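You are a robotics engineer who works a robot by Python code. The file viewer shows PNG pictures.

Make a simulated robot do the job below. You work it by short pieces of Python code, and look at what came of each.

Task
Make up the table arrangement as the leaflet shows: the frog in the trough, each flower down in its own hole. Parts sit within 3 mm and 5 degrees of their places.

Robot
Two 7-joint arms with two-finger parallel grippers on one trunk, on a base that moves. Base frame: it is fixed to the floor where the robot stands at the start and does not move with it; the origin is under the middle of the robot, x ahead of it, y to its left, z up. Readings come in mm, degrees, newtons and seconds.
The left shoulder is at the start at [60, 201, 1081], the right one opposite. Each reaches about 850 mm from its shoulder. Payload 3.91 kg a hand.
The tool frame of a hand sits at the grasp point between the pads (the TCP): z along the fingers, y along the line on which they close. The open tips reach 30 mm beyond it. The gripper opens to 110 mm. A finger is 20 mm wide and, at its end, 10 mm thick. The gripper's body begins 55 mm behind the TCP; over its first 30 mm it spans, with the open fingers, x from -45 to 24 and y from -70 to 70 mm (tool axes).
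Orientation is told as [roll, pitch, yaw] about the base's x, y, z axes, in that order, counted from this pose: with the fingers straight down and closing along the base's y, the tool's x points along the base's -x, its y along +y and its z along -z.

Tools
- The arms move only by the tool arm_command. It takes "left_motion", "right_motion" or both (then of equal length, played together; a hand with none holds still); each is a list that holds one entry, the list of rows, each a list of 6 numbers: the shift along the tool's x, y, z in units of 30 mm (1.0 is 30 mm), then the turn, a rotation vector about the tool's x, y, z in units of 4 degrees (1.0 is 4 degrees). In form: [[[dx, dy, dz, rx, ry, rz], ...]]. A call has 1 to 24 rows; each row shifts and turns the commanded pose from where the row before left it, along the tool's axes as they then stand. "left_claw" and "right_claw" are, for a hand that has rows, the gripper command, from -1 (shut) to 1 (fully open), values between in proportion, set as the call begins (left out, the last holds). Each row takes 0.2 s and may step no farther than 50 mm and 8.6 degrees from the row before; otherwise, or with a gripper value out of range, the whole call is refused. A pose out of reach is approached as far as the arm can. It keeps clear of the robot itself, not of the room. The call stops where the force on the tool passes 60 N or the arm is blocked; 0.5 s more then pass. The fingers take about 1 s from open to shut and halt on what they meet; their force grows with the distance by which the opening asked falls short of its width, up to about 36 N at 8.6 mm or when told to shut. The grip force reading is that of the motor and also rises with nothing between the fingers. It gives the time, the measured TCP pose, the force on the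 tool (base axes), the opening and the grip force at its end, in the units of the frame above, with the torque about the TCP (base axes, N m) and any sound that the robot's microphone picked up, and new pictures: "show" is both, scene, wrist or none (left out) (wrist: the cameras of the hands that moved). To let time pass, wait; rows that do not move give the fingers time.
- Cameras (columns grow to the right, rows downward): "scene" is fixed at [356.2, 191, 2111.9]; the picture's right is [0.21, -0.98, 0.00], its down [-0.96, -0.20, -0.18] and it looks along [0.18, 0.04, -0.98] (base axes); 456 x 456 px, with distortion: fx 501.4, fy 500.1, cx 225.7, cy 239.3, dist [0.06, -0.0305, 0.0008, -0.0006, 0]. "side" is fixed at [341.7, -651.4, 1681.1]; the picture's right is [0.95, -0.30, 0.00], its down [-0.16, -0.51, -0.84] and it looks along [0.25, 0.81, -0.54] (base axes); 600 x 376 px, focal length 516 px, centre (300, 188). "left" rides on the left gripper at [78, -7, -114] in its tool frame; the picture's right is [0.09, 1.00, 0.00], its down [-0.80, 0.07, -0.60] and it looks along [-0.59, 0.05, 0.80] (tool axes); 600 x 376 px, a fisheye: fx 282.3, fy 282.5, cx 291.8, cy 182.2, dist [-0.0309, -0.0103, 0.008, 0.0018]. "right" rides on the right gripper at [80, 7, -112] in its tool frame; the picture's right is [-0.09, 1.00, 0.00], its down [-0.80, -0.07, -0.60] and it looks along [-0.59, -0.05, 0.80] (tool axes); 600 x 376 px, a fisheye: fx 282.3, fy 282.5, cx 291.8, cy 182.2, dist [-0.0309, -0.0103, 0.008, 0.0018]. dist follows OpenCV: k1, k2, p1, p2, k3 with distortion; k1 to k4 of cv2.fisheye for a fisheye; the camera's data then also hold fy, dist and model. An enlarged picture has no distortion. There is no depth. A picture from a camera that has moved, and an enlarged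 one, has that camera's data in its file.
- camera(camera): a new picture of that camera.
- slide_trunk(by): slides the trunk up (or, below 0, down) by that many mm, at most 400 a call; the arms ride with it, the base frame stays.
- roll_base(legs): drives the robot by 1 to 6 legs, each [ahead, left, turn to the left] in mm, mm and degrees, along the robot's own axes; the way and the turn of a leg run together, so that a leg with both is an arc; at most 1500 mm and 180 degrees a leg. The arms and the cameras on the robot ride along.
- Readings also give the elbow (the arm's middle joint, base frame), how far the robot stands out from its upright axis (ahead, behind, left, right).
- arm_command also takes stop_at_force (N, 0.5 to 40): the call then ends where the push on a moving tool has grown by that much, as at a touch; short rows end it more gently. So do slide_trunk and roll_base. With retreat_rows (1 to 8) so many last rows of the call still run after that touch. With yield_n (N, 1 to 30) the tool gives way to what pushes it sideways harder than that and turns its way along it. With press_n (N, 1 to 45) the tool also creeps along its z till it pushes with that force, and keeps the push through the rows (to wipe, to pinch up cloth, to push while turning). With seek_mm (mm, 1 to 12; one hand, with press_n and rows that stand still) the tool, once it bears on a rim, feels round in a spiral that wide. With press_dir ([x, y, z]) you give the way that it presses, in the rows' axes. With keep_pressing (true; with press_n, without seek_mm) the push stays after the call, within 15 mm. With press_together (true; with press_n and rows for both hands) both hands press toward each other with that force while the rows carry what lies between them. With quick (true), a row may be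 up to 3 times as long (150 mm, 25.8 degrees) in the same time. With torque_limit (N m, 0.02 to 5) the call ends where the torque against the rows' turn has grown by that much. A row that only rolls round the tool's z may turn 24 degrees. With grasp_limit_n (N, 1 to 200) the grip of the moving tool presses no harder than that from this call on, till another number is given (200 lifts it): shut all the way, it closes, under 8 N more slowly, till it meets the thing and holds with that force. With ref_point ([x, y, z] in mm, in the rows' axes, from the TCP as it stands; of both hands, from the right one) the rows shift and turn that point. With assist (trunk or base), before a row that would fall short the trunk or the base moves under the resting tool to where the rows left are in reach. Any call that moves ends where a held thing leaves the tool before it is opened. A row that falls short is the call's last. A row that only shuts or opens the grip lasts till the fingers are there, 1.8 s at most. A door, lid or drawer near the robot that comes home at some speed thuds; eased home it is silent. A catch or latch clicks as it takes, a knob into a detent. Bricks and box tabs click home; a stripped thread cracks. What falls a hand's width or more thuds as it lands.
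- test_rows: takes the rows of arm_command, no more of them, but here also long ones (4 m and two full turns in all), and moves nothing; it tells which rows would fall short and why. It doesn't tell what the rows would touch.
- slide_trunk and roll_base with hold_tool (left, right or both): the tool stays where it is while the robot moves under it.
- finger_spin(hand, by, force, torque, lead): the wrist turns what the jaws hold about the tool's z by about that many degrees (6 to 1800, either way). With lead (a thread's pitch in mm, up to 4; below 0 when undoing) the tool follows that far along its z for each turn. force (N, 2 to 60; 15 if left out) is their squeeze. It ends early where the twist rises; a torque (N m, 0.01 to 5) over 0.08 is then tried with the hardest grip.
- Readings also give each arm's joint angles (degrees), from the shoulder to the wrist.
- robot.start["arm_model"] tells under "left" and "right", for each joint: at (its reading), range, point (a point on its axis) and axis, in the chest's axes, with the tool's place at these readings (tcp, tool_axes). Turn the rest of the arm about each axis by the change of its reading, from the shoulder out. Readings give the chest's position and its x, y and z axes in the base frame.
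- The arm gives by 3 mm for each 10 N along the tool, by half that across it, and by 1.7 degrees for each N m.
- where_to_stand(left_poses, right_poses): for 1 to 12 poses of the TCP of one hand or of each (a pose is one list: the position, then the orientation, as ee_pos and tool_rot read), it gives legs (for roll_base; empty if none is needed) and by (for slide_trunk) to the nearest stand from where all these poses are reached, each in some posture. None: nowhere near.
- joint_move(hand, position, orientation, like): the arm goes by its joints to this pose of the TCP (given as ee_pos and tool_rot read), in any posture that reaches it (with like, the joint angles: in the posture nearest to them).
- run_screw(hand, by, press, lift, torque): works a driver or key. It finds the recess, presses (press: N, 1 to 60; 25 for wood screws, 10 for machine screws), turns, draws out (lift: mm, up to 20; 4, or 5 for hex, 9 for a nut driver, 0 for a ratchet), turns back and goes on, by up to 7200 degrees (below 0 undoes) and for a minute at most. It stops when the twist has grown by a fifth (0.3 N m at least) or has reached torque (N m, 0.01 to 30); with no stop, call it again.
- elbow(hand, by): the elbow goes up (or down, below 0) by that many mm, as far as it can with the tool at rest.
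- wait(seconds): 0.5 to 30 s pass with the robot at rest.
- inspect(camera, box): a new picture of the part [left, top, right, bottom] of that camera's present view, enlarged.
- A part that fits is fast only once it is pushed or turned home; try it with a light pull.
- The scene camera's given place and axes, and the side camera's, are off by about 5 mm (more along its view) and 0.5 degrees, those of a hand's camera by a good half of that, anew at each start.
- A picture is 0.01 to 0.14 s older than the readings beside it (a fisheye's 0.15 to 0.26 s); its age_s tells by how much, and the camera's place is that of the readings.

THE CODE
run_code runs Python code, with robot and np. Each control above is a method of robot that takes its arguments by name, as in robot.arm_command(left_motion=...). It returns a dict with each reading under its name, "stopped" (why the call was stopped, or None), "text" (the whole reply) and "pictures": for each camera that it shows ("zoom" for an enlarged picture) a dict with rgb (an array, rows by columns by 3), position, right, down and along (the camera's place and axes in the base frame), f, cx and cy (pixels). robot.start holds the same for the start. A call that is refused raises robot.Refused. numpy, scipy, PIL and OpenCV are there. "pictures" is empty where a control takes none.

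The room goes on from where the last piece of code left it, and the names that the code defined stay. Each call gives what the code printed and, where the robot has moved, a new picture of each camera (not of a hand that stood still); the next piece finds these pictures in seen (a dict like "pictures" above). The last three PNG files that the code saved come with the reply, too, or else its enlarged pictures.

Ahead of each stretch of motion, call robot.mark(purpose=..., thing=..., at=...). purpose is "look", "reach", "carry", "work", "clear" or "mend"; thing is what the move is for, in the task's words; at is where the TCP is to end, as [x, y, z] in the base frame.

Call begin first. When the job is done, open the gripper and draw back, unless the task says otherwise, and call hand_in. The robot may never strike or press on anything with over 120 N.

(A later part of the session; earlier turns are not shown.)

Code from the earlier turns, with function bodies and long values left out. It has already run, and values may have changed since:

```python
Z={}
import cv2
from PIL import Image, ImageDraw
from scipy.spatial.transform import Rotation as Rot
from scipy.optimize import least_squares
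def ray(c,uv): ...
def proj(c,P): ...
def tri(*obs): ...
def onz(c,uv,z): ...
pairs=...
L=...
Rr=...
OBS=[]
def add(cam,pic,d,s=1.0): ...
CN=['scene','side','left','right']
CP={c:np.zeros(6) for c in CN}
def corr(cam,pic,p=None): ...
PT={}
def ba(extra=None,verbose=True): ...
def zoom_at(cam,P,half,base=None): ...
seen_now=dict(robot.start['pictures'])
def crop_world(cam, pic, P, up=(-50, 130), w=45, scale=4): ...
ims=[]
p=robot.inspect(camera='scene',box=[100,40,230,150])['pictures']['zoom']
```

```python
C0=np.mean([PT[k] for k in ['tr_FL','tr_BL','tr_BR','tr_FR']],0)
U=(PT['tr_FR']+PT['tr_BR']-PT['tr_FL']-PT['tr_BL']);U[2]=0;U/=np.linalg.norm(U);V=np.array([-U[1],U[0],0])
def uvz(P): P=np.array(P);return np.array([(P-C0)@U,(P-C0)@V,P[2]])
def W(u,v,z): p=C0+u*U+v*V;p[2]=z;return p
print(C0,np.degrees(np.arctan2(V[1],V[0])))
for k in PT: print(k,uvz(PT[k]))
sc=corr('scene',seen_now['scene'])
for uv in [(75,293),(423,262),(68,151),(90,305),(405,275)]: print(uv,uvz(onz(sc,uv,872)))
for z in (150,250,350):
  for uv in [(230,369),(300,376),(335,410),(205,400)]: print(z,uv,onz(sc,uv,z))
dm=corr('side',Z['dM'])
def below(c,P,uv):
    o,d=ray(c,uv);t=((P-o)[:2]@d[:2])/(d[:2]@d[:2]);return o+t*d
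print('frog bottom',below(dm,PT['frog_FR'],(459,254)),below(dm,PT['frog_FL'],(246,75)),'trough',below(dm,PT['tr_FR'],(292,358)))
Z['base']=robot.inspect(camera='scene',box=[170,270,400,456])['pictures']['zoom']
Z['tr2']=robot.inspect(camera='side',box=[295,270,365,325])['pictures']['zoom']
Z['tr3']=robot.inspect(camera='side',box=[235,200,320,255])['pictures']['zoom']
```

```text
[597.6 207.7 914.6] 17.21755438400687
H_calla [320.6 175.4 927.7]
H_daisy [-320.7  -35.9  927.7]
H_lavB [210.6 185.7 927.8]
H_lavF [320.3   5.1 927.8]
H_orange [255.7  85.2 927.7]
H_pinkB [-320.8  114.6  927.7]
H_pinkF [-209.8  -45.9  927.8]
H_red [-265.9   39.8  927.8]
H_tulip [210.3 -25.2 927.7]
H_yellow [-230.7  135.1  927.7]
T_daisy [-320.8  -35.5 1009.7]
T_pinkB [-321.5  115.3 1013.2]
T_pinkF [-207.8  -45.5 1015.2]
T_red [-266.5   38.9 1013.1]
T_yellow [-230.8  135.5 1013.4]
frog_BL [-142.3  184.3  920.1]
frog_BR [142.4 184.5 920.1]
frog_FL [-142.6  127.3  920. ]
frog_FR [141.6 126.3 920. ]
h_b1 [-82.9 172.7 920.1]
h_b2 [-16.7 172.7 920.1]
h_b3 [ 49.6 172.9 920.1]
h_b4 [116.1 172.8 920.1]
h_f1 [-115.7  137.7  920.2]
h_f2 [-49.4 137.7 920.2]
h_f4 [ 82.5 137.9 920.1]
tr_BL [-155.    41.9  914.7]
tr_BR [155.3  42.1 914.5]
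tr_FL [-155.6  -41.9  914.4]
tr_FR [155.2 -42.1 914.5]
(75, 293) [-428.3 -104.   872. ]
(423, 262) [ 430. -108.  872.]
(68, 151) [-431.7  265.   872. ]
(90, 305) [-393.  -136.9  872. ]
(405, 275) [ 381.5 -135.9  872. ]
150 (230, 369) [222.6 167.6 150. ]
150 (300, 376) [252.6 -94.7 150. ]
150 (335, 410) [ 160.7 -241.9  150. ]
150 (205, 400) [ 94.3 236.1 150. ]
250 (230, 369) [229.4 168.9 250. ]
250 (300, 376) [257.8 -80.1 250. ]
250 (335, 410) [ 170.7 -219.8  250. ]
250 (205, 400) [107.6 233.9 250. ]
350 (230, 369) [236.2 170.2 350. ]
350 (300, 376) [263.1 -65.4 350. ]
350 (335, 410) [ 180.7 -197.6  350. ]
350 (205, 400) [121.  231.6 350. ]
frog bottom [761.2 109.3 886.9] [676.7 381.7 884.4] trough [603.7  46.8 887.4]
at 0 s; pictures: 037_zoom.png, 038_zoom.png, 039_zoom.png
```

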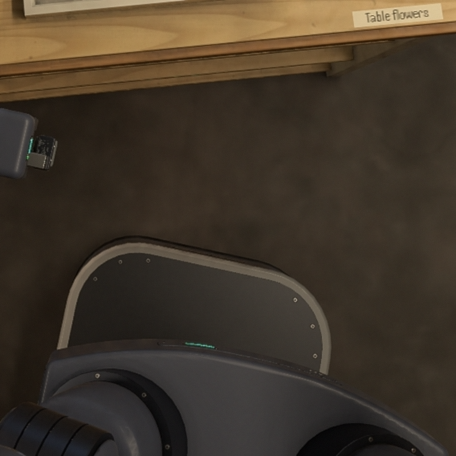

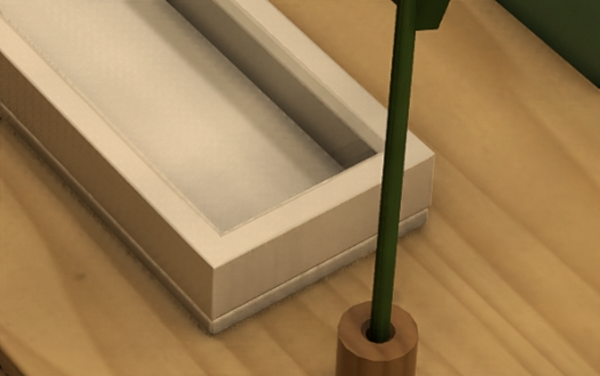

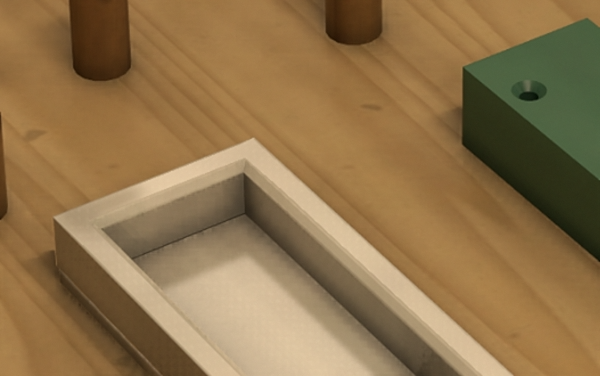

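```python
AM=robot.start['arm_model']
def Rtool(rpy): return Rot.from_euler('xyz',rpy,degrees=True).as_matrix()@np.diag([-1.,1,-1])
def fk(hand,q):
    m=AM[hand];R=np.eye(3);t=np.zeros(3);pts=[]
    for i in range(7):
        a=np.array(m['axis'][i]);a/=np.linalg.norm(a);p=np.array(m['point'][i])
        pts.append(R@p+t)
        Ri=Rot.from_rotvec(a*np.radians(q[i]-m['at'][i])).as_matrix()
        t=R@(p-Ri@p)+t;R=R@Ri
    return R@np.array(m['tcp'])+t,R@np.array(m['tool_axes']).T,np.array(pts)
def ik(hand,p,R,q0):
    m=AM[hand];lo,hi=np.array(m['range']).T
    def f(q):
        a,B,_=fk(hand,q);return np.r_[a-p,300*Rot.from_matrix(B@R.T).as_rotvec(),0.01*(q-q0)]
    s=least_squares(f,np.clip(q0,lo+1,hi-1),bounds=(lo+.5,hi-.5));return s.x,np.linalg.norm(s.fun[:6])
for v0,cz in [(-440,1080),(-440,1140),(-470,1140)]:
    print('stand',v0,cz)
    for hand,nm,(u,v,z),yaw in [('left','frog',(0,155,940),90),('left','frog-',(0,155,940),-90),('left','frogP',(0,0,945),90),('left','pinkB',(-321,115,1080),0),('left','daisy',(-321,-36,1020),0),('left','f4',(82,-17,1020),90),('right','calla',(321,175,1185),0),('right','lavB',(210,186,1185),0),('right','b1',(-83,17,1185),0),('right','tulip',(210,-25,1185),0)]:
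        q,e=ik(hand,np.array([v-v0,-u,z-cz]),Rtool([0,0,yaw]),np.array(AM[hand]['at']))
        print(' ',nm,q,round(e,1),fk(hand,q)[2][3])
sc=corr('scene',seen_now['scene']);sd=corr('side',seen_now['side'])
for a,b in [((27,37),(327,74)),((227,19),(433,123)),((232,135),(379,229)),((66,145),(288,163))]:
    p,e=tri((sc,a),(sd,b));print('leaflet',uvz(p),e)
t2=corr('side',Z['tr2']);t3=corr('side',Z['tr3'])
print('rim FR',uvz(onz(t2,(215,268),914.6)),'chamfer',uvz(onz(t2,(220,237),914.6)))
print('rim BL',uvz(onz(t3,(253,138),914.6)),'chamfer',uvz(onz(t3,(247,160),914.6)),'FL',uvz(onz(t3,(54,217),914.6)),uvz(onz(t3,(93,224),914.6)))
for zz in (912,911,910): print('inner',uvz(onz(t3,(245,173),zz)))
for zz in (893,891,889): print('floor',uvz(onz(t3,(246,213),zz)))
```

```text
stand -440 1080
  frog [-28.4  65.3 -15.6  55.2  -4.9  67.7 112.9] 0.0 [329.1 112.6 183.1]
  frog- [-14.4  65.4  16.1  55.2 -34.9  72.4 -53.3] 0.0 [356.4 177.6 159.1]
  frogP [-47.6  48.3 -26.3  95.7   2.2  48.8 116.1] 0.0 [229.2 103.4 275.4]
  pinkB [  5.6  34.1   1.2  64.5 -21.   80.4  -1.2] 0.0 [247.5 314.6 257. ]
  daisy [  7.9  13.4  -2.9 105.8 -22.4  59.    0.7] 0.0 [136.6 324.2 305.5]
  f4 [-52.8  46.9 -18.6  84.   -2.3  63.4 129.6] 0.0 [208.   95.8 284.7]
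  calla [  1.3  54.4   6.3  10.1 -27.8 114.   -9.4] 0.0 [ 333.6 -274.6  183.3]
  lavB [ -9.   57.    6.8  12.7 -27.5 112.8   2.6] 0.0 [ 338.7 -223.   188.9]
  b1 [-37.1  45.1  13.1  54.1 -22.7  96.6  48. ] 0.0 [ 249.8 -147.5  274.1]
  tulip [ -1.3  10.6  16.8  87.  -22.1  89.5  19.5] 0.0 [ 120.8 -314.   313. ]
stand -440 1140
  frog [-27.3  70.6 -17.1  56.5  -2.9  61.  112. ] 0.0 [342.1 102.4 156.2]
  frog- [-12.6  70.4  15.4  56.5 -37.   66.2 -52.2] 0.0 [369.6 175.  131. ]
  frogP [-47.9  56.7 -29.8  97.   10.8  40.7 109.4] 0.0 [248.1  67.7 246.5]
  pinkB [  7.7  36.8   0.8  70.7 -21.6  71.2  -0.3] 0.0 [259.6 319.7 245.3]
  daisy [ 10.8  19.7  -3.4 109.7 -24.8  48.4   2.3] 0.0 [170.8 330.5 292. ]
  f4 [-54.1  52.9 -23.   87.7   3.1  54.4 125.6] 0.0 [216.9  65.8 266.6]
  calla [  5.5  47.4   8.5  34.3 -26.6  97.9  -3.5] 0.0 [ 306.5 -302.1  207.4]
  lavB [ -5.   50.8   8.8  35.2 -26.7  97.5   8. ] 0.0 [ 319.7 -253.2  209.2]
  b1 [-34.7  45.2  13.   64.7 -23.2  86.2  49.8] 0.0 [ 256.1 -154.8  271. ]
  tulip [  0.7  11.8  15.3  96.1 -22.9  78.8  20.2] 0.0 [ 127.8 -315.7  310.9]
stand -470 1140
  frog [-23.5  75.3 -13.5  44.9  -6.3  67.2 112.1] 0.0 [358.6 108.2 126. ]
  frog- [-13.6  75.3  13.7  44.9 -34.4  70.8 -57.5] 0.0 [376.6 158.5 107.6]
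  frogP [-43.8  58.5 -27.8  90.6   8.1  43.9 110.2] 0.0 [266.9  74.6 234.7]
  pinkB [  7.5  42.1   1.3  61.6 -21.5  75.   -1.1] 0.0 [283.8 315.  225.8]
  daisy [ 10.7  23.8  -2.4 103.6 -24.3  50.7   2.4] 0.0 [192.7 331.1 282.4]
  f4 [-50.2  55.4 -21.6  81.5   1.8  57.2 124.5] 0.0 [236.9  66.5 254. ]
  calla [  3.2  60.6   6.5   9.  -27.2 108.5  -9.2] 0.0 [ 353.  -273.6  150.8]
  lavB [ -6.7  63.3   6.7  10.9 -27.1 107.7   2. ] 0.0 [ 358.9 -220.2  155.2]
  b1 [-33.9  49.3  11.9  57.  -23.5  88.8  46.3] 0.0 [ 271.6 -142.7  256.5]
  tulip [ -0.   16.6  14.4  90.1 -23.9  79.9  19.5] 0.0 [ 155.4 -312.5  304.7]
leaflet [-426.   417.4 1136.7] [0.5 0.5]
leaflet [  -3.1  416.6 1142.2] [0.5 0.5]
leaflet [ -4.4 268.  882.7] [3.7 3.7]
leaflet [-437.5  282.6  868.4] [0.7 0.7]
rim FR [155.5 -41.7 914.6] chamfer [146.3 -33.  914.6]
rim BL [-155.3   41.6  914.6] chamfer [-145.    32.7  914.6] FL [-155.   -41.9  914.6] [-143.6  -32.5  914.6]
inner [-141.7   29.7  912. ]
inner [-142.9   30.3  911. ]
inner [-144.   31.  910.]
floor [-142.7   30.1  893. ]
floor [-145.    31.4  891. ]
floor [-147.2   32.8  889. ]
at 0 s; pictures: none, as the robot has not moved
```

```python
tgt=W(0,-440,0);d=tgt[:2]-np.array([2.2,-2.1]);th=np.radians(17.12);a=np.radians(0.1)+th/2
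leg=np.array([[np.cos(a),np.sin(a)],[-np.sin(a),np.cos(a)]])@d/(np.sin(th/2)/(th/2))
print(tgt,leg)
robot.mark(purpose='reach',thing='frog',at=W(0,155,940).tolist())
r=robot.roll_base(legs=[[float(leg[0]),float(leg[1]),17.12]])
print(r['text'])
if not r['stopped']:
    r=robot.slide_trunk(by=50)
    print(r['text'])
ST=r
```

```text
[177.3  77.5   0. ] [185.8  52.5]
t: 1.9
left_ee_pos: [432.6, 484.8, 1277.6]
left_tool_rot: [0.0, 0.2, 16.4]
left_force: [-0.9, 0.2, -0.3]
left_moment: [0.0, 0.0, 0.0]
left_opening: 109.9
left_grasp_force: 0.0
left_joint angles: [-2.6, -0.1, 2.8, 75.2, -20.8, 106.0, -0.2]
left_elbow: [142.2, 397.4, 1397.2]
right_ee_pos: [575.6, -126.3, 1289.8]
right_tool_rot: [0.0, 0.2, 16.4]
right_force: [0.0, -0.3, 0.3]
right_moment: [-0.01, 0.01, 0.03]
right_opening: 109.9
right_grasp_force: 0.1
right_joint angles: [6.5, -6.0, 13.2, 79.0, -19.6, 108.3, 0.7]
right_elbow: [289.9, -215.6, 1397.2]
trunk travel left (down, up): [-525.0, 65.0]
robot x, y, heading: [178.9, 77.5, 16.4]
stands out: [406.0, 287.0, 388.0, 379.0]
chest position: [178.7, 78.1, 1081.4]
chest axes: [[0.9592, 0.2828, -0.0014], [-0.2828, 0.9592, -0.0001], [0.0013, 0.0005, 1.0]]
t: 3.1
left_ee_pos: [433.4, 485.6, 1327.3]
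left_tool_rot: [0.0, 0.1, 16.4]
left_force: [-0.1, -0.4, -0.7]
left_moment: [0.0, 0.01, 0.02]
left_opening: 109.9
left_grasp_force: 0.0
left_joint angles: [-2.7, -0.1, 2.7, 75.1, -20.8, 106.0, -0.1]
left_elbow: [144.3, 396.6, 1450.1]
right_ee_pos: [575.2, -126.7, 1338.3]
right_tool_rot: [0.0, 0.1, 16.4]
right_force: [-0.5, -0.2, -0.7]
right_moment: [-0.01, -0.01, -0.02]
right_opening: 109.9
right_grasp_force: 0.1
right_joint angles: [6.4, -6.0, 13.2, 79.0, -19.6, 108.3, 0.8]
right_elbow: [291.7, -212.7, 1447.0]
trunk travel left (down, up): [-575.0, 15.0]
robot x, y, heading: [178.7, 77.4, 16.4]
stands out: [406.0, 287.0, 388.0, 379.0]
chest position: [178.8, 77.9, 1130.3]
chest axes: [[0.9592, 0.2826, -0.001], [-0.2826, 0.9592, 0.0], [0.0009, 0.0003, 1.0]]
at 3 s; pictures: scene, right, left, side
```

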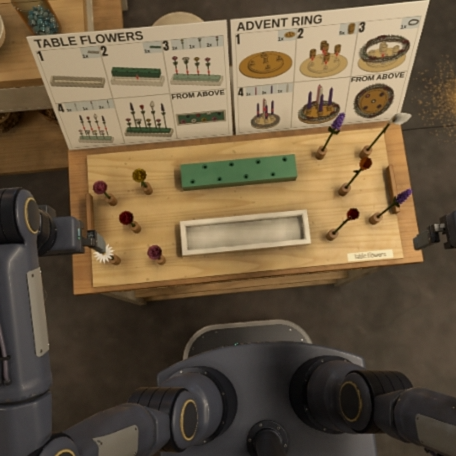

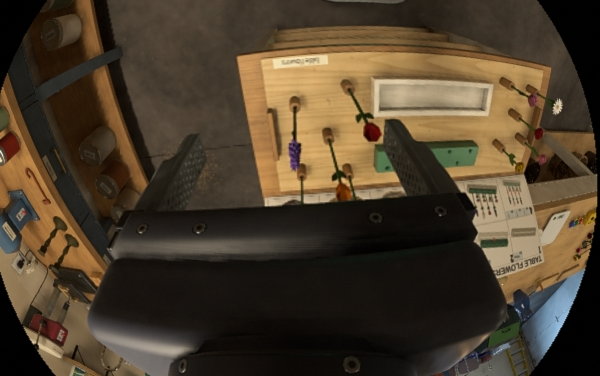

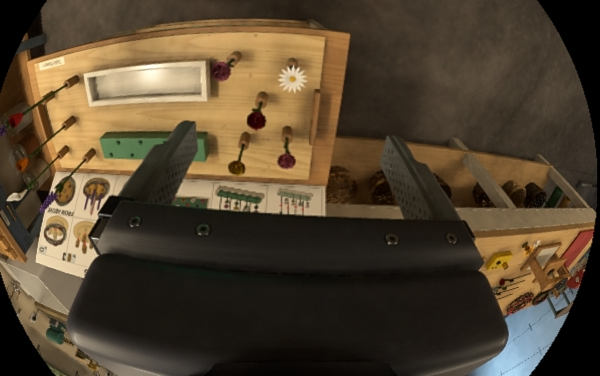

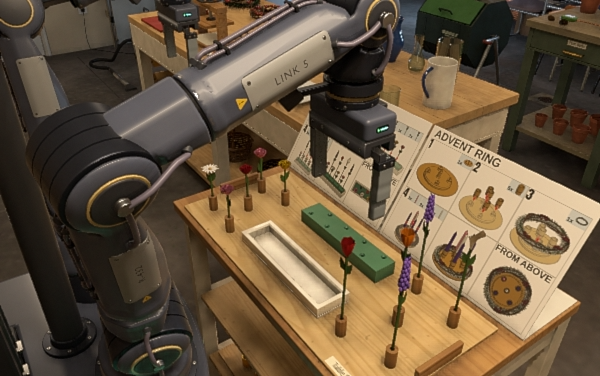

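```python
seen_now.update(seen)
Z['l2']=robot.inspect(camera='left',box=[75,40,225,175])['pictures']['zoom']
Z['l3']=robot.inspect(camera='left',box=[195,42,335,182])['pictures']['zoom']
Z['r3']=robot.inspect(camera='right',box=[365,62,505,182])['pictures']['zoom']
```

```text
at 3 s; pictures: 043_zoom.png, 044_zoom.png, 045_zoom.png
```

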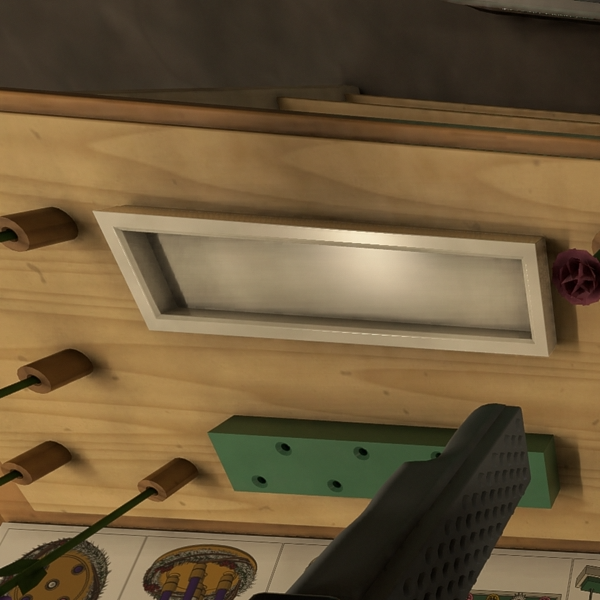

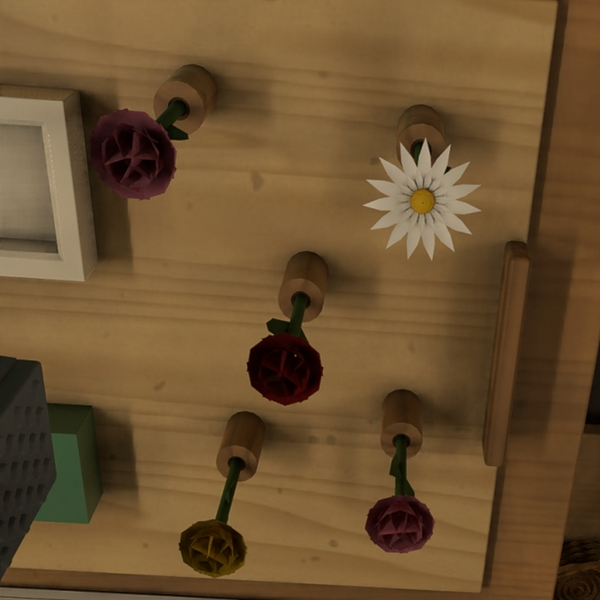

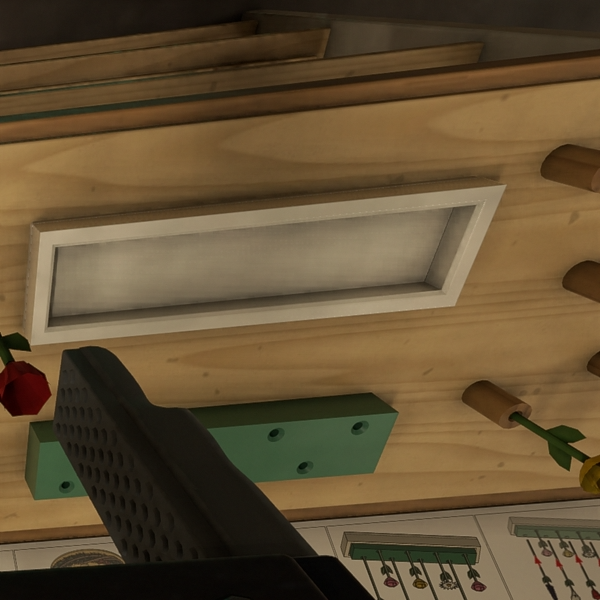

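```python
Z['r4']=robot.inspect(camera='right',box=[265,70,395,205])['pictures']['zoom']
Z['l4']=robot.inspect(camera='left',box=[30,70,115,215])['pictures']['zoom']
Z['r5']=robot.inspect(camera='right',box=[490,70,560,175])['pictures']['zoom']
```

```text
at 3 s; pictures: 046_zoom.png, 047_zoom.png, 048_zoom.png
```

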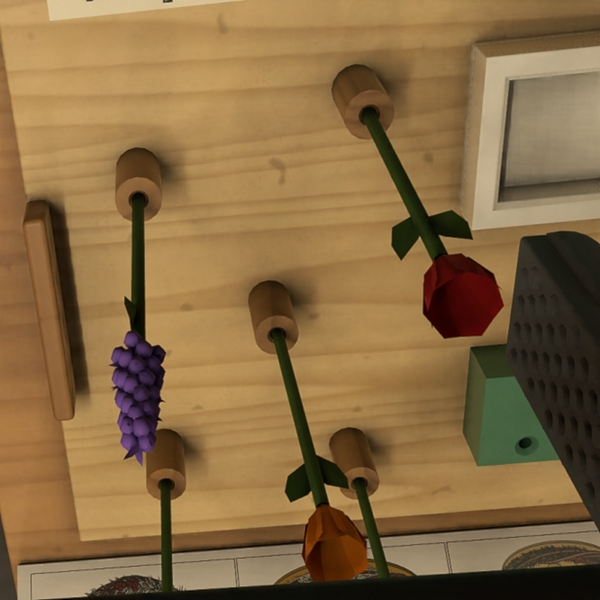

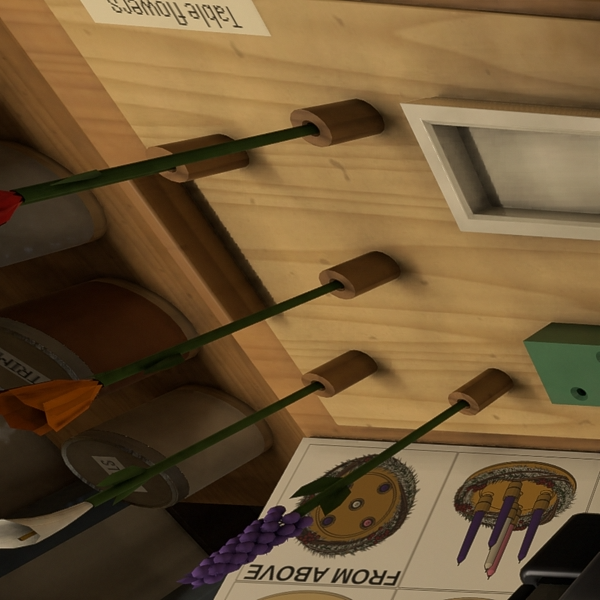

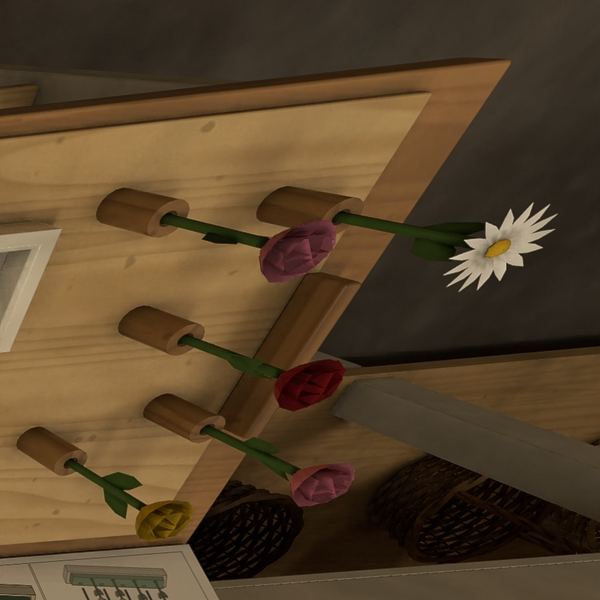

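```python
def pose(r,h): return np.array(r[h+'_ee_pos'],float),Rtool(r[h+'_tool_rot'])
def cam_in_tool(r,h,pic):
    p,R=pose(r,h);A=np.c_[pic['right'],pic['down'],pic['along']]
    return R.T@(pic['position']-p),R.T@A
for h,k0,k1 in [('left','l0','l2'),('right','r1','r3')]:
    for rr,k in [(robot.start,k0),(ST,k1)]:
        a,B=cam_in_tool(rr,h,Z[k]);print(h,np.round(a,2).tolist(),np.round(Rot.from_matrix(B).as_euler('xyz',degrees=True),2).tolist(),rr[h+'_ee_pos'],rr[h+'_tool_rot'])
add('left',Z['l2'],{'tr_FR':(93,211),'tr_BR':(150,330),'tr_BL':(548,356),'tr_FL':(535.5,243),'frog_FR':(208,432),'frog_BR':(234,490),'frog_BL':(551,508),'frog_FL':(544,452),'h_f4':(283.5,449),'h_b4':(259.5,482),'h_b3':(335,486.5),'h_f3':(361.5,453),'H_orange':(34,379),'H_lavB':(152,490)},1.0)
add('left',Z['l3'],{'H_pinkF':(179,109.5),'H_red':(301.5,299.5),'H_yellow':(237.5,463),'H_pinkB':(401.5,440),'tr_BL':(83,281.5),'tr_FL':(64,99),'frog_BL':(88,523),'frog_FL':(79,434)},1.2)
add('right',Z['r3'],{'tr_FL':(506,184),'tr_BL':(456,306),'tr_BR':(30,345),'tr_FR':(40,232),'frog_FL':(398,412),'frog_BL':(375,473),'frog_BR':(34,499),'frog_FR':(39,443),'h_f1':(360,427.5),'h_b1':(305,468),'h_f2':(276,434.5),'h_b4':(66,487),'H_yellow':(517,416)},1.0)
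add('right',Z['r4'],{'H_tulip':(369.5,116),'H_lavF':(138.5,200),'H_orange':(277,335),'H_calla':(166,484),'H_lavB':(360,483),'tr_FR':(487,57),'tr_BR':(471,230),'frog_BR':(478,465),'frog_FR':(485,379),'h_b4':(526.5,445.5)},1.2)
add('left',Z['l4'],{'H_tulip':(311,129),'H_orange':(337,285),'H_calla':(317.5,385),'H_lavB':(463.5,403),'tr_FR':(400,103),'tr_BR':(461,231),'frog_FR':(524,341),'frog_BR':(552,404),'h_b4':(578.5,394)},1.2)
add('right',Z['r5'],{'H_pinkF':(169.5,218),'H_daisy':(342,217),'H_red':(186.5,340),'H_pinkB':(208.5,430),'H_yellow':(72.5,463),'tr_FL':(61,229),'tr_BL':(9,351)},1.5)
add('scene',Z['sM'],{'h_f3':(231.5,141.5)},0.8)
ba()
```

```text
left [79.9, -6.8, -114.33] [-36.6, -0.07, 85.03] [360.4, 319.0, 1278.1] [0.1, 0.2, 0.0]
left [79.34, -7.15, -114.46] [-36.42, -0.1, 85.01] [433.4, 485.6, 1327.3] [0.0, 0.1, 16.4]
right [80.1, 7.6, -113.42] [-36.59, -0.06, 95.05] [321.6, -309.3, 1289.6] [0.0, 0.2, 0.0]
right [81.56, 6.54, -113.96] [-36.5, -0.0, 95.11] [575.2, -126.7, 1338.3] [0.0, 0.1, 16.4]
scene [-1.58, -0.19, 4.12, -0.02, -0.46, 0.34] [3.75, 3.39, 2.94, 0.18, 0.18, 0.12]
side [-0.36, 0.64, 1.44, -0.03, 0.41, -0.1] [3.02, 2.93, 3.32, 0.13, 0.13, 0.14]
left [-0.18, -0.43, 5.89, -0.06, -0.0, 0.31] [1.37, 1.6, 2.64, 0.14, 0.11, 0.1]
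right [0.01, 2.39, -2.32, -0.1, -0.07, -0.08] [1.64, 1.95, 2.78, 0.14, 0.12, 0.1]
H_calla [859.4 -47.7 930.3] [3.1 2.1 3.1] [('sc', 1.7), ('si', 0.8), ('ri', 0.7), ('le', 0.3)]
H_daisy [471.2 501.6 930.3] [1.7 1.4 3.1] [('sc', 0.7), ('si', 2.0), ('le', 0.4), ('ri', 0.5)]
H_lavB [836.5  60.6 930.3] [2.9 2.  3.1] [('sc', 1.7), ('si', 0.6), ('le', 0.6), ('ri', 0.2), ('le', 0.4)]
H_lavF [697.3 -97.4 930.3] [2.7 2.  3.1] [('sc', 1.0), ('si', 0.6), ('ri', 0.3)]
H_orange [754.5 -11.8 930.3] [2.7 1.9 3.1] [('sc', 0.4), ('si', 0.9), ('le', 0.8), ('ri', 0.3), ('le', 0.6)]
H_pinkB [613.7 545.4 930.3] [2.  1.6 3.1] [('sc', 1.0), ('si', 0.7), ('le', 0.5), ('le', 1.3), ('ri', 1.8)]
H_pinkF [494.  394.  930.3] [1.8 1.3 3.1] [('si', 0.7), ('le', 1.1), ('le', 0.6), ('ri', 0.5)]
H_red [558.5 471.4 930.4] [1.9 1.4 3.1] [('sc', 0.9), ('si', 2.0), ('le', 1.6), ('le', 1.3), ('ri', 1.1)]
H_tulip [636.8  -1.1 930.3] [2.4 1.8 3.1] [('sc', 0.3), ('si', 1.1), ('ri', 0.2), ('le', 0.5)]
H_yellow [659.4 466.1 930.4] [2.1 1.6 3.1] [('sc', 0.3), ('si', 0.4), ('le', 1.1), ('le', 1.3), ('ri', 0.6), ('ri', 0.8)]
T_daisy [ 470.6  501.8 1012.1] [2.  2.4 4.1] [('sc', 0.1), ('si', 0.1)]
T_pinkB [ 614.   546.6 1015.8] [2.3 2.6 4.3] [('sc', 0.4), ('si', 0.6)]
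T_pinkF [ 494.3  391.3 1017.4] [2.1 2.2 3.9] [('sc', 0.2), ('si', 0.3)]
T_red [ 557.4  471.9 1015.5] [2.2 2.4 4.1] [('sc', 0.2), ('si', 0.2)]
T_yellow [ 659.9  466.2 1016. ] [2.4 2.4 4.1] [('sc', 0.1), ('si', 0.2)]
frog_BL [732.1 396.1 923.2] [2.3 1.7 3.2] [('sc', 0.9), ('si', 0.7), ('ri', 1.0), ('le', 0.4), ('le', 0.8), ('ri', 1.9)]
frog_BR [815.9 124.9 923.2] [2.7 1.9 3.2] [('sc', 0.5), ('si', 0.1), ('le', 0.6), ('ri', 0.6), ('ri', 1.0), ('le', 1.0)]
frog_FL [677.6 379.7 922.9] [2.2 1.6 3.2] [('sc', 1.2), ('si', 0.3), ('le', 1.0), ('ri', 1.2), ('le', 1.0), ('le', 1.8), ('ri', 0.9)]
frog_FR [761.  108.3 923. ] [2.6 1.8 3.2] [('sc', 1.1), ('si', 1.1), ('le', 0.2), ('ri', 1.1), ('ri', 1.4), ('le', 0.5)]
h_b1 [738.9 336.3 923.2] [2.4 1.7 3.2] [('sc', 0.4), ('si', 0.5), ('ri', 0.5), ('ri', 1.2)]
h_b2 [758.2 273.1 923.1] [2.5 1.8 3.2] [('sc', 0.1), ('si', 0.4), ('ri', 0.7)]
h_b3 [778.  210.  923.2] [2.6 1.8 3.2] [('sc', 0.5), ('si', 0.4), ('ri', 0.8), ('le', 0.9)]
h_b4 [797.5 146.8 923.2] [2.6 1.8 3.2] [('sc', 0.6), ('si', 0.1), ('le', 0.7), ('ri', 0.4), ('ri', 0.6), ('le', 0.9)]
h_f1 [695.7 357.3 923.2] [2.2 1.6 3.2] [('sc', 0.3), ('si', 0.6), ('le', 0.3), ('le', 1.1), ('ri', 0.4), ('ri', 0.8)]
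h_f2 [715.2 294.1 923.2] [2.3 1.7 3.2] [('sc', 0.5), ('si', 0.5), ('ri', 0.8), ('ri', 0.6)]
h_f3 [734.5 231.1 923.1] [2.4 1.7 3.2] [('le', 0.3), ('sc', 0.2)]
h_f4 [754.3 168.3 923.1] [2.5 1.8 3.2] [('sc', 0.6), ('si', 0.4), ('le', 0.6)]
tr_BL [593.  366.6 917.5] [2.  1.4 3.1] [('sc', 0.2), ('si', 0.6), ('le', 1.0), ('le', 0.7), ('ri', 0.9), ('le', 0.6), ('le', 1.5), ('ri', 1.7), ('ri', 0.2)]
tr_BR [684.5  70.9 917.2] [2.4 1.7 3.1] [('sc', 0.1), ('si', 0.1), ('le', 0.4), ('ri', 0.4), ('ri', 0.3), ('le', 0.2)]
tr_FL [513.  342.5 917. ] [1.8 1.3 3.1] [('sc', 0.8), ('si', 0.5), ('le', 2.5), ('le', 4.2), ('ri', 1.6), ('le', 0.4), ('le', 1.8), ('ri', 0.6), ('ri', 1.2)]
tr_FR [604.3  46.3 917.2] [2.3 1.6 3.1] [('sc', 0.4), ('si', 0.8), ('ri', 2.3), ('le', 0.7), ('ri', 0.2), ('ri', 0.7), ('le', 0.5)]
at 3 s; pictures: none, as the robot has not moved
```

```python
def bright(p,g=0.55): return (255*(p['rgb']/255.)**g).astype(np.uint8)
F={}
F['lA']=robot.inspect(camera='left',box=[155,110,215,170])['pictures']['zoom']
F['lB']=robot.inspect(camera='left',box=[365,122,425,182])['pictures']['zoom']
F['rA']=robot.inspect(camera='right',box=[165,120,225,180])['pictures']['zoom']
F['rB']=robot.inspect(camera='right',box=[368,108,428,168])['pictures']['zoom']
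def tipdraw(h,pic,r):
    im=bright(pic).copy();p,R=pose(r,h);c=corr(h,pic);o=r[h+'_opening']/2
    for s in (-1,1):
        for x in (-10,10):
            uv=proj(c,p+R@np.array([x,s*o,30]))[0];cv2.drawMarker(im,(int(round(uv[0])),int(round(uv[1]))),(255,0,0),cv2.MARKER_CROSS,12,1);
            if 0<uv[0]<600: print(h,x,s,uv)
    return im
Image.fromarray(np.hstack([tipdraw('left',F['lA'],ST),tipdraw('left',F['lB'],ST)])).save('tipsL.png')
Image.fromarray(np.hstack([tipdraw('right',F['rA'],ST),tipdraw('right',F['rB'],ST)])).save('tipsR.png')
```

```text
left -10 -1 [459.  435.7]
left 10 -1 [422.9 176.1]
left -10 1 [148.9 434.4]
left 10 1 [229.1 192. ]
right -10 -1 [451.7 445. ]
right 10 -1 [378.6 216.5]
right -10 1 [126.6 446.9]
right 10 1 [157.7 201.6]
at 3 s; pictures: tipsL.png, tipsR.png
```

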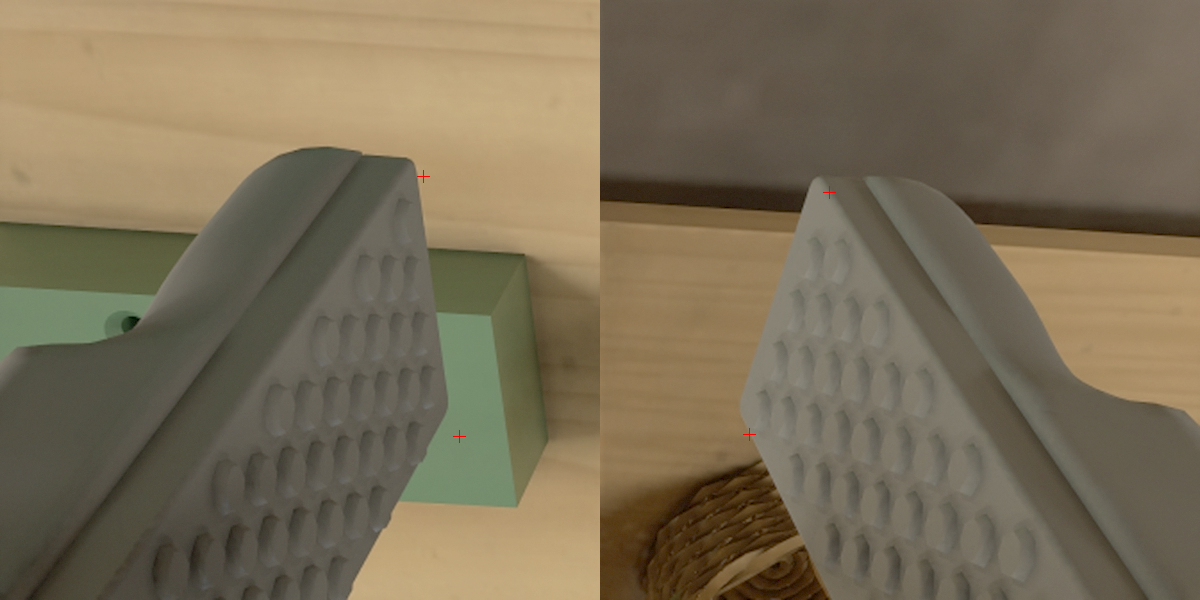

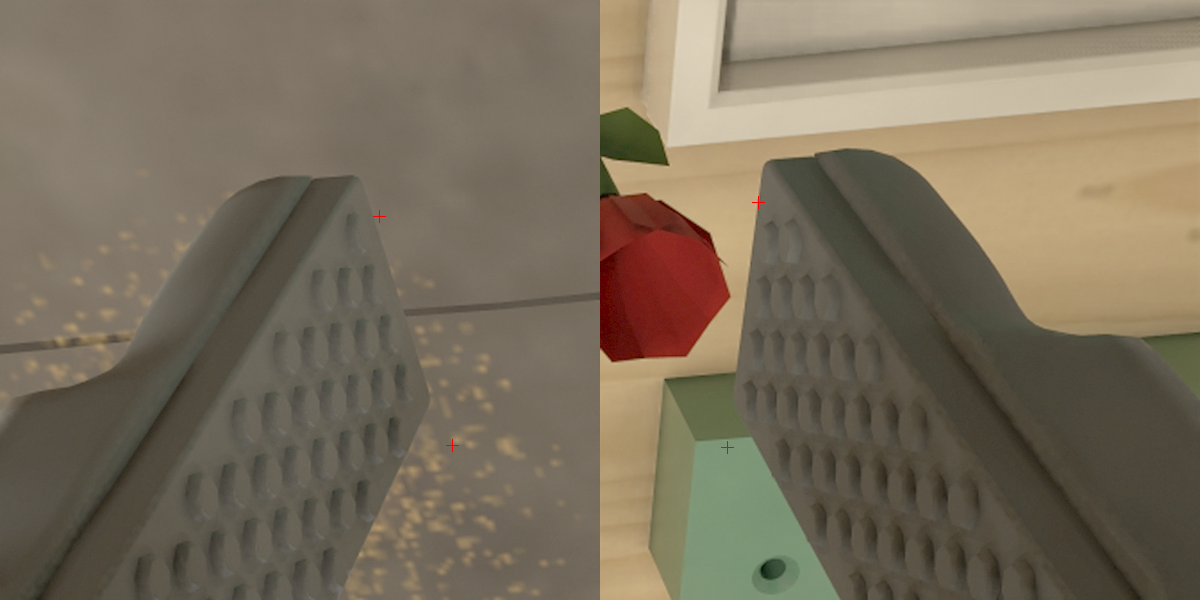

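```python
CIT={'left':[cam_in_tool(robot.start,'left',Z['l0']),cam_in_tool(ST,'left',Z['l2'])],'right':[cam_in_tool(robot.start,'right',Z['r1']),cam_in_tool(ST,'right',Z['r3'])]}
def cit(h): return np.mean([a for a,B in CIT[h]],0),Rot.from_matrix([B for a,B in CIT[h]]).mean().as_matrix()
def hand_from_cam(h,pic):
    a,B=cit(h);A=np.c_[pic['right'],pic['down'],pic['along']];u,s,vt=np.linalg.svd(A);R=u@vt@B.T
    return pic['position']-R@a,R
TIPS=[('left','lA',(10,-55,30),(414,157)),('left','lA',(-10,-55,30),(449,413)),('left','lB',(10,55,30),(216,176)),('left','lB',(-10,55,30),(140,413)),
('right','rA',(10,-55,30),(358,174)),('right','rA',(-10,-55,30),(430,405)),('right','rB',(10,55,30),(165,160)),('right','rB',(-10,55,30),(134,405))]
def tipres(P,cp):
    out=[]
    for h,k,x,uv in TIPS:
        p,R=hand_from_cam(h,F[k]);out.append((proj(corr(h,F[k],cp[h]),p+R@np.array(x,float))[0]-uv)/5)
    return np.concatenate(out)
ba(tipres,verbose=False)
for c in CN: print(c,np.round(CP[c],2).tolist())
print(tipres(None,CP)*5)
def reframe():
    global C0,U,V,HD
    C0=np.mean([PT[k] for k in ['tr_FL','tr_BL','tr_BR','tr_FR']],0)
    U=(PT['tr_FR']+PT['tr_BR']-PT['tr_FL']-PT['tr_BL']);U[2]=0;U/=np.linalg.norm(U);V=np.array([-U[1],U[0],0]);HD=np.degrees(np.arctan2(V[1],V[0]))
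    print(C0,HD)
reframe()
for k in PT: print(k,uvz(PT[k]),[ (o[0][:2],round(float(np.linalg.norm(proj(corr(o[0],o[1]),PT[k])[0]-o[3])),1)) for o in OBS if o[2]==k])
def Ryaw(y): return Rtool([0,0,y])
def path(p0,y0,pts,y1,blend=40,vmax=42,wmax=8.0,yspan=(0,1),nmin=3):
    # rounded polyline with eased timing; returns positions and yaws of the rows
    P=[np.array(p0,float)]+[np.array(p,float) for p in pts];S=[P[0]]
    for i in range(1,len(P)-1):
        a,b=P[i-1]-P[i],P[i+1]-P[i];la,lb=np.linalg.norm(a),np.linalg.norm(b)
        bl=blend[i-1] if hasattr(blend,'__len__') else blend
        A=P[i]+a/la*min(bl,la*(0.5 if i>1 else 1));B=P[i]+b/lb*min(bl,lb*(0.5 if i<len(P)-2 else 1))
        for t in np.linspace(0,1,15): S.append((1-t)**2*A+2*t*(1-t)*P[i]+t*t*B)
    S.append(P[-1]);S=np.array(S);s=np.r_[0,np.cumsum(np.linalg.norm(np.diff(S,axis=0),axis=1))]+np.arange(len(S))*1e-9
    def ease(t,a=0.22):
        t=np.clip(t,0,1);v=1/(1-a)
        return np.where(t<a,v*t*t/(2*a),np.where(t>1-a,1-v*(1-t)**2/(2*a),v*(t-a/2)))
    for n in range(nmin,200):
        t=np.arange(n+1)/n;e=ease(t)*s[-1];Q=np.c_[[np.interp(e,s,S[:,k]) for k in range(3)]].T
        Y=y0+(y1-y0)*ease((t-yspan[0])/(yspan[1]-yspan[0]),0.12)
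        if np.linalg.norm(np.diff(Q,axis=0),axis=1).max()<=vmax and np.abs(np.diff(Y)).max()<=wmax: break
    return Q[1:],Y[1:]
def torows(p0,R0,Q,Rs):
    rows=[];p,R=np.array(p0,float),R0
    for q,Rn in zip(Q,Rs):
        rows.append(np.r_[R.T@(q-p)/30,np.degrees(Rot.from_matrix(R.T@Rn).as_rotvec())/4].round(5).tolist());p,R=q,Rn
    return rows
CUR={h:hand_from_cam(h,seen_now[h]) for h in ('left','right')}
YAW={h:ST[h+'_tool_rot'][2] for h in ('left','right')}
print(CUR['left'][0],Rot.from_matrix(CUR['left'][1]@np.diag([-1.,1,-1])).as_euler('xyz',degrees=True).round(2).tolist())
def plan(h,pts,y1,R1=None,**kw):
    p0,R0=CUR[h];Q,Y=path(p0,YAW[h],pts,y1,**kw)
    e0=Rot.from_matrix(Ryaw(YAW[h]).T@R0).as_rotvec();e1=np.zeros(3) if R1 is None else Rot.from_matrix(Ryaw(y1).T@R1).as_rotvec()
    n=len(Y);Rs=[Ryaw(y)@Rot.from_rotvec(e0+(e1-e0)*(i+1)/n).as_matrix() for i,y in enumerate(Y)]
    return torows(p0,R0,Q,Rs),Q,Rs
FC=np.mean([PT[k] for k in PT if k.startswith('h_')],0);print('frog centre',FC,uvz(FC))
rows,Q,Rs=plan('left',[FC+[0,0,110]-30*U,FC+[0,0,75]],HD+90,blend=60)
print(len(rows));print(robot.test_rows(left_motion=[rows])['text'])
print(np.array([uvz(q) for q in Q]))
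```

```text
scene [-1.28, -0.79, 3.55, 0.04, -0.51, 0.25]
side [1.35, 0.23, 1.98, 0.01, 0.38, -0.2]
left [0.05, 0.87, 5.73, -0.09, 0.08, 0.24]
right [-0.45, 4.52, -0.33, -0.1, 0.08, -0.14]
[-1.  -2.2  0.5  2.5  2.7 -2.5 -1.3  3.4  0.1 -1.9  3.1  2.3 -0.9 -3.2 -2.7  3.8]
[600.5 207.7 917.6] 17.25206580573701
H_calla [319.8 174.  930.7] [('sc', 1.9), ('si', 0.6), ('ri', 0.9), ('le', 0.5)]
H_daisy [-319.8  -34.8  930.7] [('sc', 0.7), ('si', 2.0), ('le', 0.4), ('ri', 0.6)]
H_lavB [209.7 184.1 930.7] [('sc', 1.8), ('si', 0.6), ('le', 0.5), ('ri', 0.4), ('le', 0.3)]
H_lavF [319.5   4.5 930.7] [('sc', 1.0), ('si', 0.6), ('ri', 0.2)]
H_orange [254.7  84.4 930.7] [('sc', 0.4), ('si', 0.9), ('le', 0.7), ('ri', 0.3), ('le', 0.6)]
H_pinkB [-319.7  114.4  930.7] [('sc', 0.8), ('si', 0.8), ('le', 0.6), ('le', 1.4), ('ri', 1.8)]
H_pinkF [-210.1  -44.9  930.7] [('si', 0.6), ('le', 1.1), ('le', 0.5), ('ri', 0.3)]
H_red [-265.1   39.7  930.8] [('sc', 0.9), ('si', 1.9), ('le', 1.7), ('le', 1.5), ('ri', 1.1)]
H_tulip [209.8 -24.9 930.7] [('sc', 0.2), ('si', 1.3), ('ri', 0.2), ('le', 0.3)]
H_yellow [-230.3  134.6  930.8] [('sc', 0.4), ('si', 0.5), ('le', 1.2), ('le', 1.3), ('ri', 0.5), ('ri', 0.7)]
T_daisy [-320.1  -35.5 1012.4] [('sc', 0.1), ('si', 0.1)]
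T_pinkB [-320.6  114.9 1016.3] [('sc', 0.5), ('si', 0.6)]
T_pinkF [-207.4  -45.4 1017.8] [('sc', 0.2), ('si', 0.3)]
T_red [-265.8   38.7 1015.9] [('sc', 0.2), ('si', 0.2)]
T_yellow [-230.2  135.  1016.5] [('sc', 0.1), ('si', 0.2)]
frog_BL [-141.9  183.5  923.7] [('sc', 0.9), ('si', 0.7), ('ri', 1.1), ('le', 0.4), ('le', 0.7), ('ri', 1.8)]
frog_BR [142.1 183.4 923.6] [('sc', 0.6), ('si', 0.1), ('le', 0.6), ('ri', 0.8), ('ri', 1.1), ('le', 1.0)]
frog_FL [-142.3  126.5  923.3] [('sc', 1.2), ('si', 0.3), ('le', 1.0), ('ri', 1.1), ('le', 1.1), ('le', 1.9), ('ri', 0.9)]
frog_FR [141.8 126.1 923.4] [('sc', 1.1), ('si', 1.1), ('le', 0.2), ('ri', 1.1), ('ri', 1.4), ('le', 0.5)]
h_b1 [-82.7 172.3 923.6] [('sc', 0.4), ('si', 0.5), ('ri', 0.5), ('ri', 1.1)]
h_b2 [-16.6 172.1 923.6] [('sc', 0.1), ('si', 0.4), ('ri', 0.8)]
h_b3 [ 49.6 172.4 923.6] [('sc', 0.5), ('si', 0.4), ('ri', 0.8), ('le', 0.9)]
h_b4 [115.8 172.3 923.7] [('sc', 0.5), ('si', 0.0), ('le', 0.7), ('ri', 0.3), ('ri', 0.6), ('le', 0.9)]
h_f1 [-115.5  137.2  923.6] [('sc', 0.3), ('si', 0.6), ('le', 0.3), ('le', 1.0), ('ri', 0.4), ('ri', 0.7)]
h_f2 [-49.3 137.2 923.6] [('sc', 0.4), ('si', 0.4), ('ri', 0.8), ('ri', 0.5)]
h_f4 [ 82.5 137.4 923.6] [('sc', 0.6), ('si', 0.4), ('le', 0.6)]
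tr_BL [-154.7   41.8  917.9] [('sc', 0.2), ('si', 0.6), ('le', 1.1), ('le', 0.8), ('ri', 1.0), ('le', 0.7), ('le', 1.4), ('ri', 1.7), ('ri', 0.2)]
tr_BR [155.   42.  917.5] [('sc', 0.2), ('si', 0.2), ('le', 0.4), ('ri', 0.4), ('ri', 0.4), ('le', 0.2)]
tr_FL [-155.2  -41.8  917.3] [('sc', 0.8), ('si', 0.4), ('le', 2.5), ('le', 4.2), ('ri', 1.4), ('le', 0.6), ('le', 2.1), ('ri', 0.8), ('ri', 1.4)]
tr_FR [154.9 -42.  917.5] [('sc', 0.5), ('si', 0.6), ('ri', 2.4), ('le', 0.5), ('ri', 0.2), ('ri', 0.6), ('le', 0.4)]
h_f3 [ 16.6 137.  923.6] [('le', 0.3), ('sc', 0.2)]
[ 433.6  485.4 1327.2] [-0.02, 0.18, 16.41]
frog centre [748.3 253.6 923.6] [  0.  154.7 923.6]
16
every row is in reach
[[-311.2  -74.2 1323.6]
 [-300.6  -65.6 1312.6]
 [-282.9  -51.1 1294.4]
 [-258.9  -31.6 1269.6]
 [-233.9  -11.3 1243.9]
 [-209.     9.  1218.2]
 [-184.    29.3 1192.5]
 [-159.1   49.6 1166.8]
 [-134.2   69.9 1141. ]
 [-109.2   90.2 1115.3]
 [ -84.3  110.5 1089.6]
 [ -59.3  130.6 1063.8]
 [ -34.3  146.  1037.2]
 [ -15.3  152.9 1016.2]
 [  -3.8  154.6 1003. ]
 [   0.   154.7  998.6]]
at 3 s; pictures: scene, side
```

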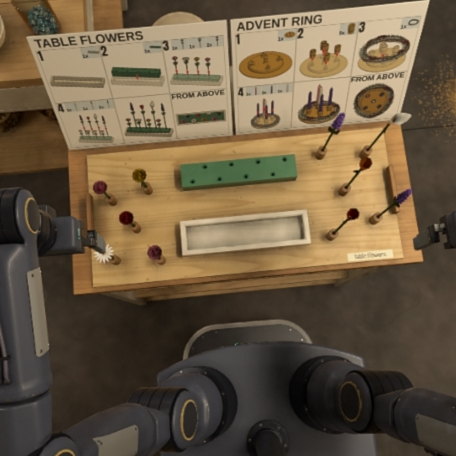

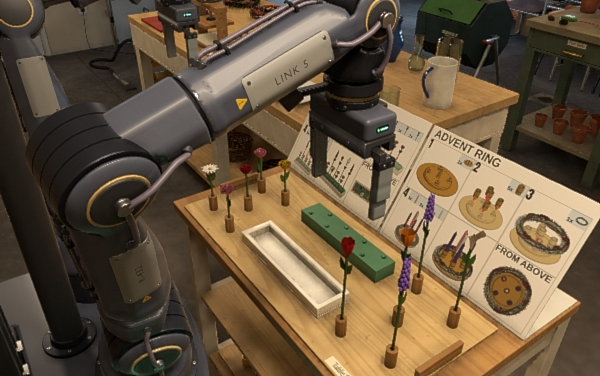

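```python
LOG=[]
def go(h,pts,y1,claw=None,R1=None,show='wrist',pre=0,post=0,cmd={},**kw):
    rows,Q,Rs=plan(h,pts,y1,R1=R1,**kw)
    rows=[[0.]*6]*pre+rows+[[0.]*6]*post
    r=None
    nparts=int(np.ceil(len(rows)/24));cuts=np.linspace(0,len(rows),nparts+1).astype(int)
    for i in range(nparts):
        a={h+'_motion':[rows[cuts[i]:cuts[i+1]]]}
        if claw is not None and i==0: a[h+'_claw']=float(claw)
        r=robot.arm_command(show=show if i==nparts-1 else 'none',**a,**cmd)
        if r['stopped']: break
    return after(h,r,Q[-1],Rs[-1],y1,len(rows))
def after(h,r,pc,Rc,y1,n=0):
    global ST
    ST=r
    pic=r['pictures'].get(h) if r['pictures'] else None
    if pic is None: pic=robot.camera(camera=h)['pictures'][h]
    seen_now[h]=pic
    CIT[h].append(cam_in_tool(r,h,pic))
    p,R=hand_from_cam(h,pic);pm,Rm=pose(r,h)
    if r['stopped']:
        CUR[h]=(p,R);e=Rot.from_matrix(R@np.diag([-1.,1,-1])).as_euler('xyz',degrees=True)[2];YAW[h]=e+360*round((y1-e)/360)
    else: CUR[h]=(np.array(pc),Rc);YAW[h]=y1
    LOG.append((h,pc,p,pm))
    print('rows',n,'stopped',r['stopped'],'t',r['t'],'| aim',uvz(pc),'cam',uvz(p),'read',uvz(pm),'rot err',np.degrees(Rot.from_matrix(R@Rc.T).as_rotvec()).round(2).tolist())
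    print('  open',r[h+'_opening'],'grip',r[h+'_grasp_force'],'F',r[h+'_force'],'M',r[h+'_moment'],'q',r[h+'_joint angles'],'trunk',r['chest position'][2])
    for line in r['text'].split('\n'):
        if 'sound' in line.lower() or 'heard' in line.lower(): print('  ',line)
    return r
def claw(mm): return mm/55-1
robot.mark(purpose='reach',thing='frog',at=(FC+[0,0,20]).tolist())
r=go('left',[FC+[0,0,120]-25*U,FC+[0,0,75]],HD+90,claw=claw(80),blend=60)
print(r['text'])
```

```text
rows 16 stopped None t 7.4 | aim [  0.  154.7 998.6] cam [ -1.9 153.2 999.9] read [  -1.   154.8 1001. ] rot err [0.03, 0.16, -0.21]
  open 79.9 grip 0.1 F [-0.1, 0.4, -0.5] M [-0.03, -0.02, 0.02] q [-24.0, 62.6, -6.1, 56.3, -14.3, 69.1, 117.5] trunk 1131.0
t: 7.4
left_ee_pos: [748.1, 254.6, 1001.0]
left_tool_rot: [0.1, -0.1, 107.0]
left_force: [-0.1, 0.4, -0.5]
left_moment: [-0.03, -0.02, 0.02]
left_opening: 79.9
left_grasp_force: 0.1
left_joint angles: [-24.0, 62.6, -6.1, 56.3, -14.3, 69.1, 117.5]
left_elbow: [458.8, 304.7, 1316.6]
right_ee_pos: [575.2, -128.3, 1340.1]
right_tool_rot: [0.0, 0.1, 16.4]
right_force: [0.4, -0.2, 0.8]
right_moment: [0.02, -0.01, -0.03]
right_opening: 109.9
right_grasp_force: 0.1
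right_joint angles: [6.4, -6.1, 13.2, 79.0, -19.6, 108.4, 0.7]
right_elbow: [287.2, -216.6, 1448.0]
left joints allow a turn about the tool's z of: [310.0, -80.0]
trunk travel left (down, up): [-575.0, 15.0]
robot x, y, heading: [178.8, 77.4, 16.4]
stands out: [653.0, 287.0, 293.0, 380.0]
chest position: [179.5, 78.3, 1131.0]
chest axes: [[0.9592, 0.2826, -0.0018], [-0.2826, 0.9592, 0.0008], [0.0019, -0.0002, 1.0]]
at 7 s; pictures: scene, left, side
```

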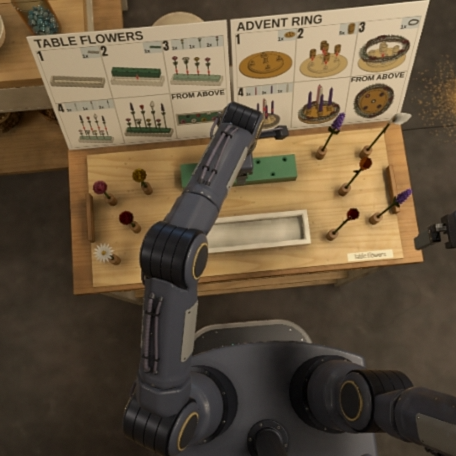

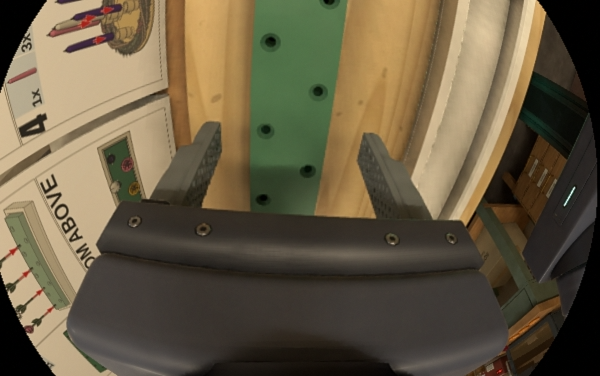

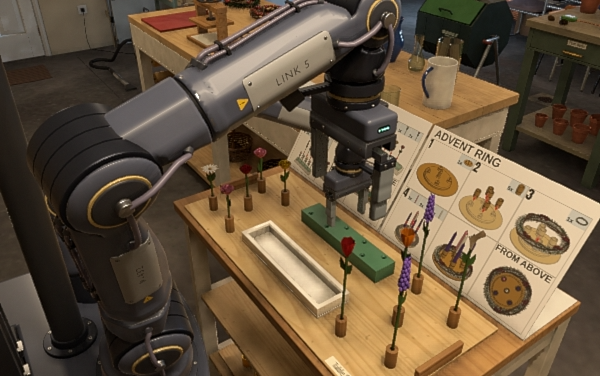

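```python
def ortho(cam,pic,z,ur,vr,scale=4,grid=None,g=0.7,cp=None):
    c=corr(cam,pic,cp);us=np.arange(ur[0],ur[1],1/scale);vs=np.arange(vr[1],vr[0],-1/scale)
    G=C0*[1,1,0]+us[None,:,None]*U+vs[:,None,None]*V+np.array([0,0,z])
    uv=proj(c,G.reshape(-1,3)).reshape(len(vs),len(us),2).astype(np.float32)
    im=cv2.remap(pic['rgb'],uv[...,0],uv[...,1],cv2.INTER_CUBIC)
    im=(255*(im/255.)**g).astype(np.uint8)
    return im
def mk(im,ur,vr,scale,u,v,col=(255,0,0),s=8): cv2.drawMarker(im,(int(round((u-ur[0])*scale)),int(round((vr[1]-v)*scale))),col,cv2.MARKER_CROSS,s,1)
Z['l5']=robot.inspect(camera='left',box=[200,0,400,215])['pictures']['zoom']
Z['l6']=robot.inspect(camera='left',box=[400,10,545,225])['pictures']['zoom']
print(uvz(hand_from_cam('left',Z['l5'])[0]),uvz(hand_from_cam('left',seen['left'])[0]))
ur,vr=(-100,130),(110,200)
im=ortho('left',Z['l5'],923.6,ur,vr,5)
for k in PT:
    if k.startswith(('h_','frog')): mk(im,ur,vr,5,*uvz(PT[k])[:2])
Image.fromarray(im).save('o.png')
Image.fromarray(np.hstack([bright(Z['l5'],.7),bright(Z['l6'],.7)])).save('p.png')
```

```text
[ -1.9 153.2 999.9] [ -1.9 153.2 999.9]
at 7 s; pictures: o.png, p.png
```

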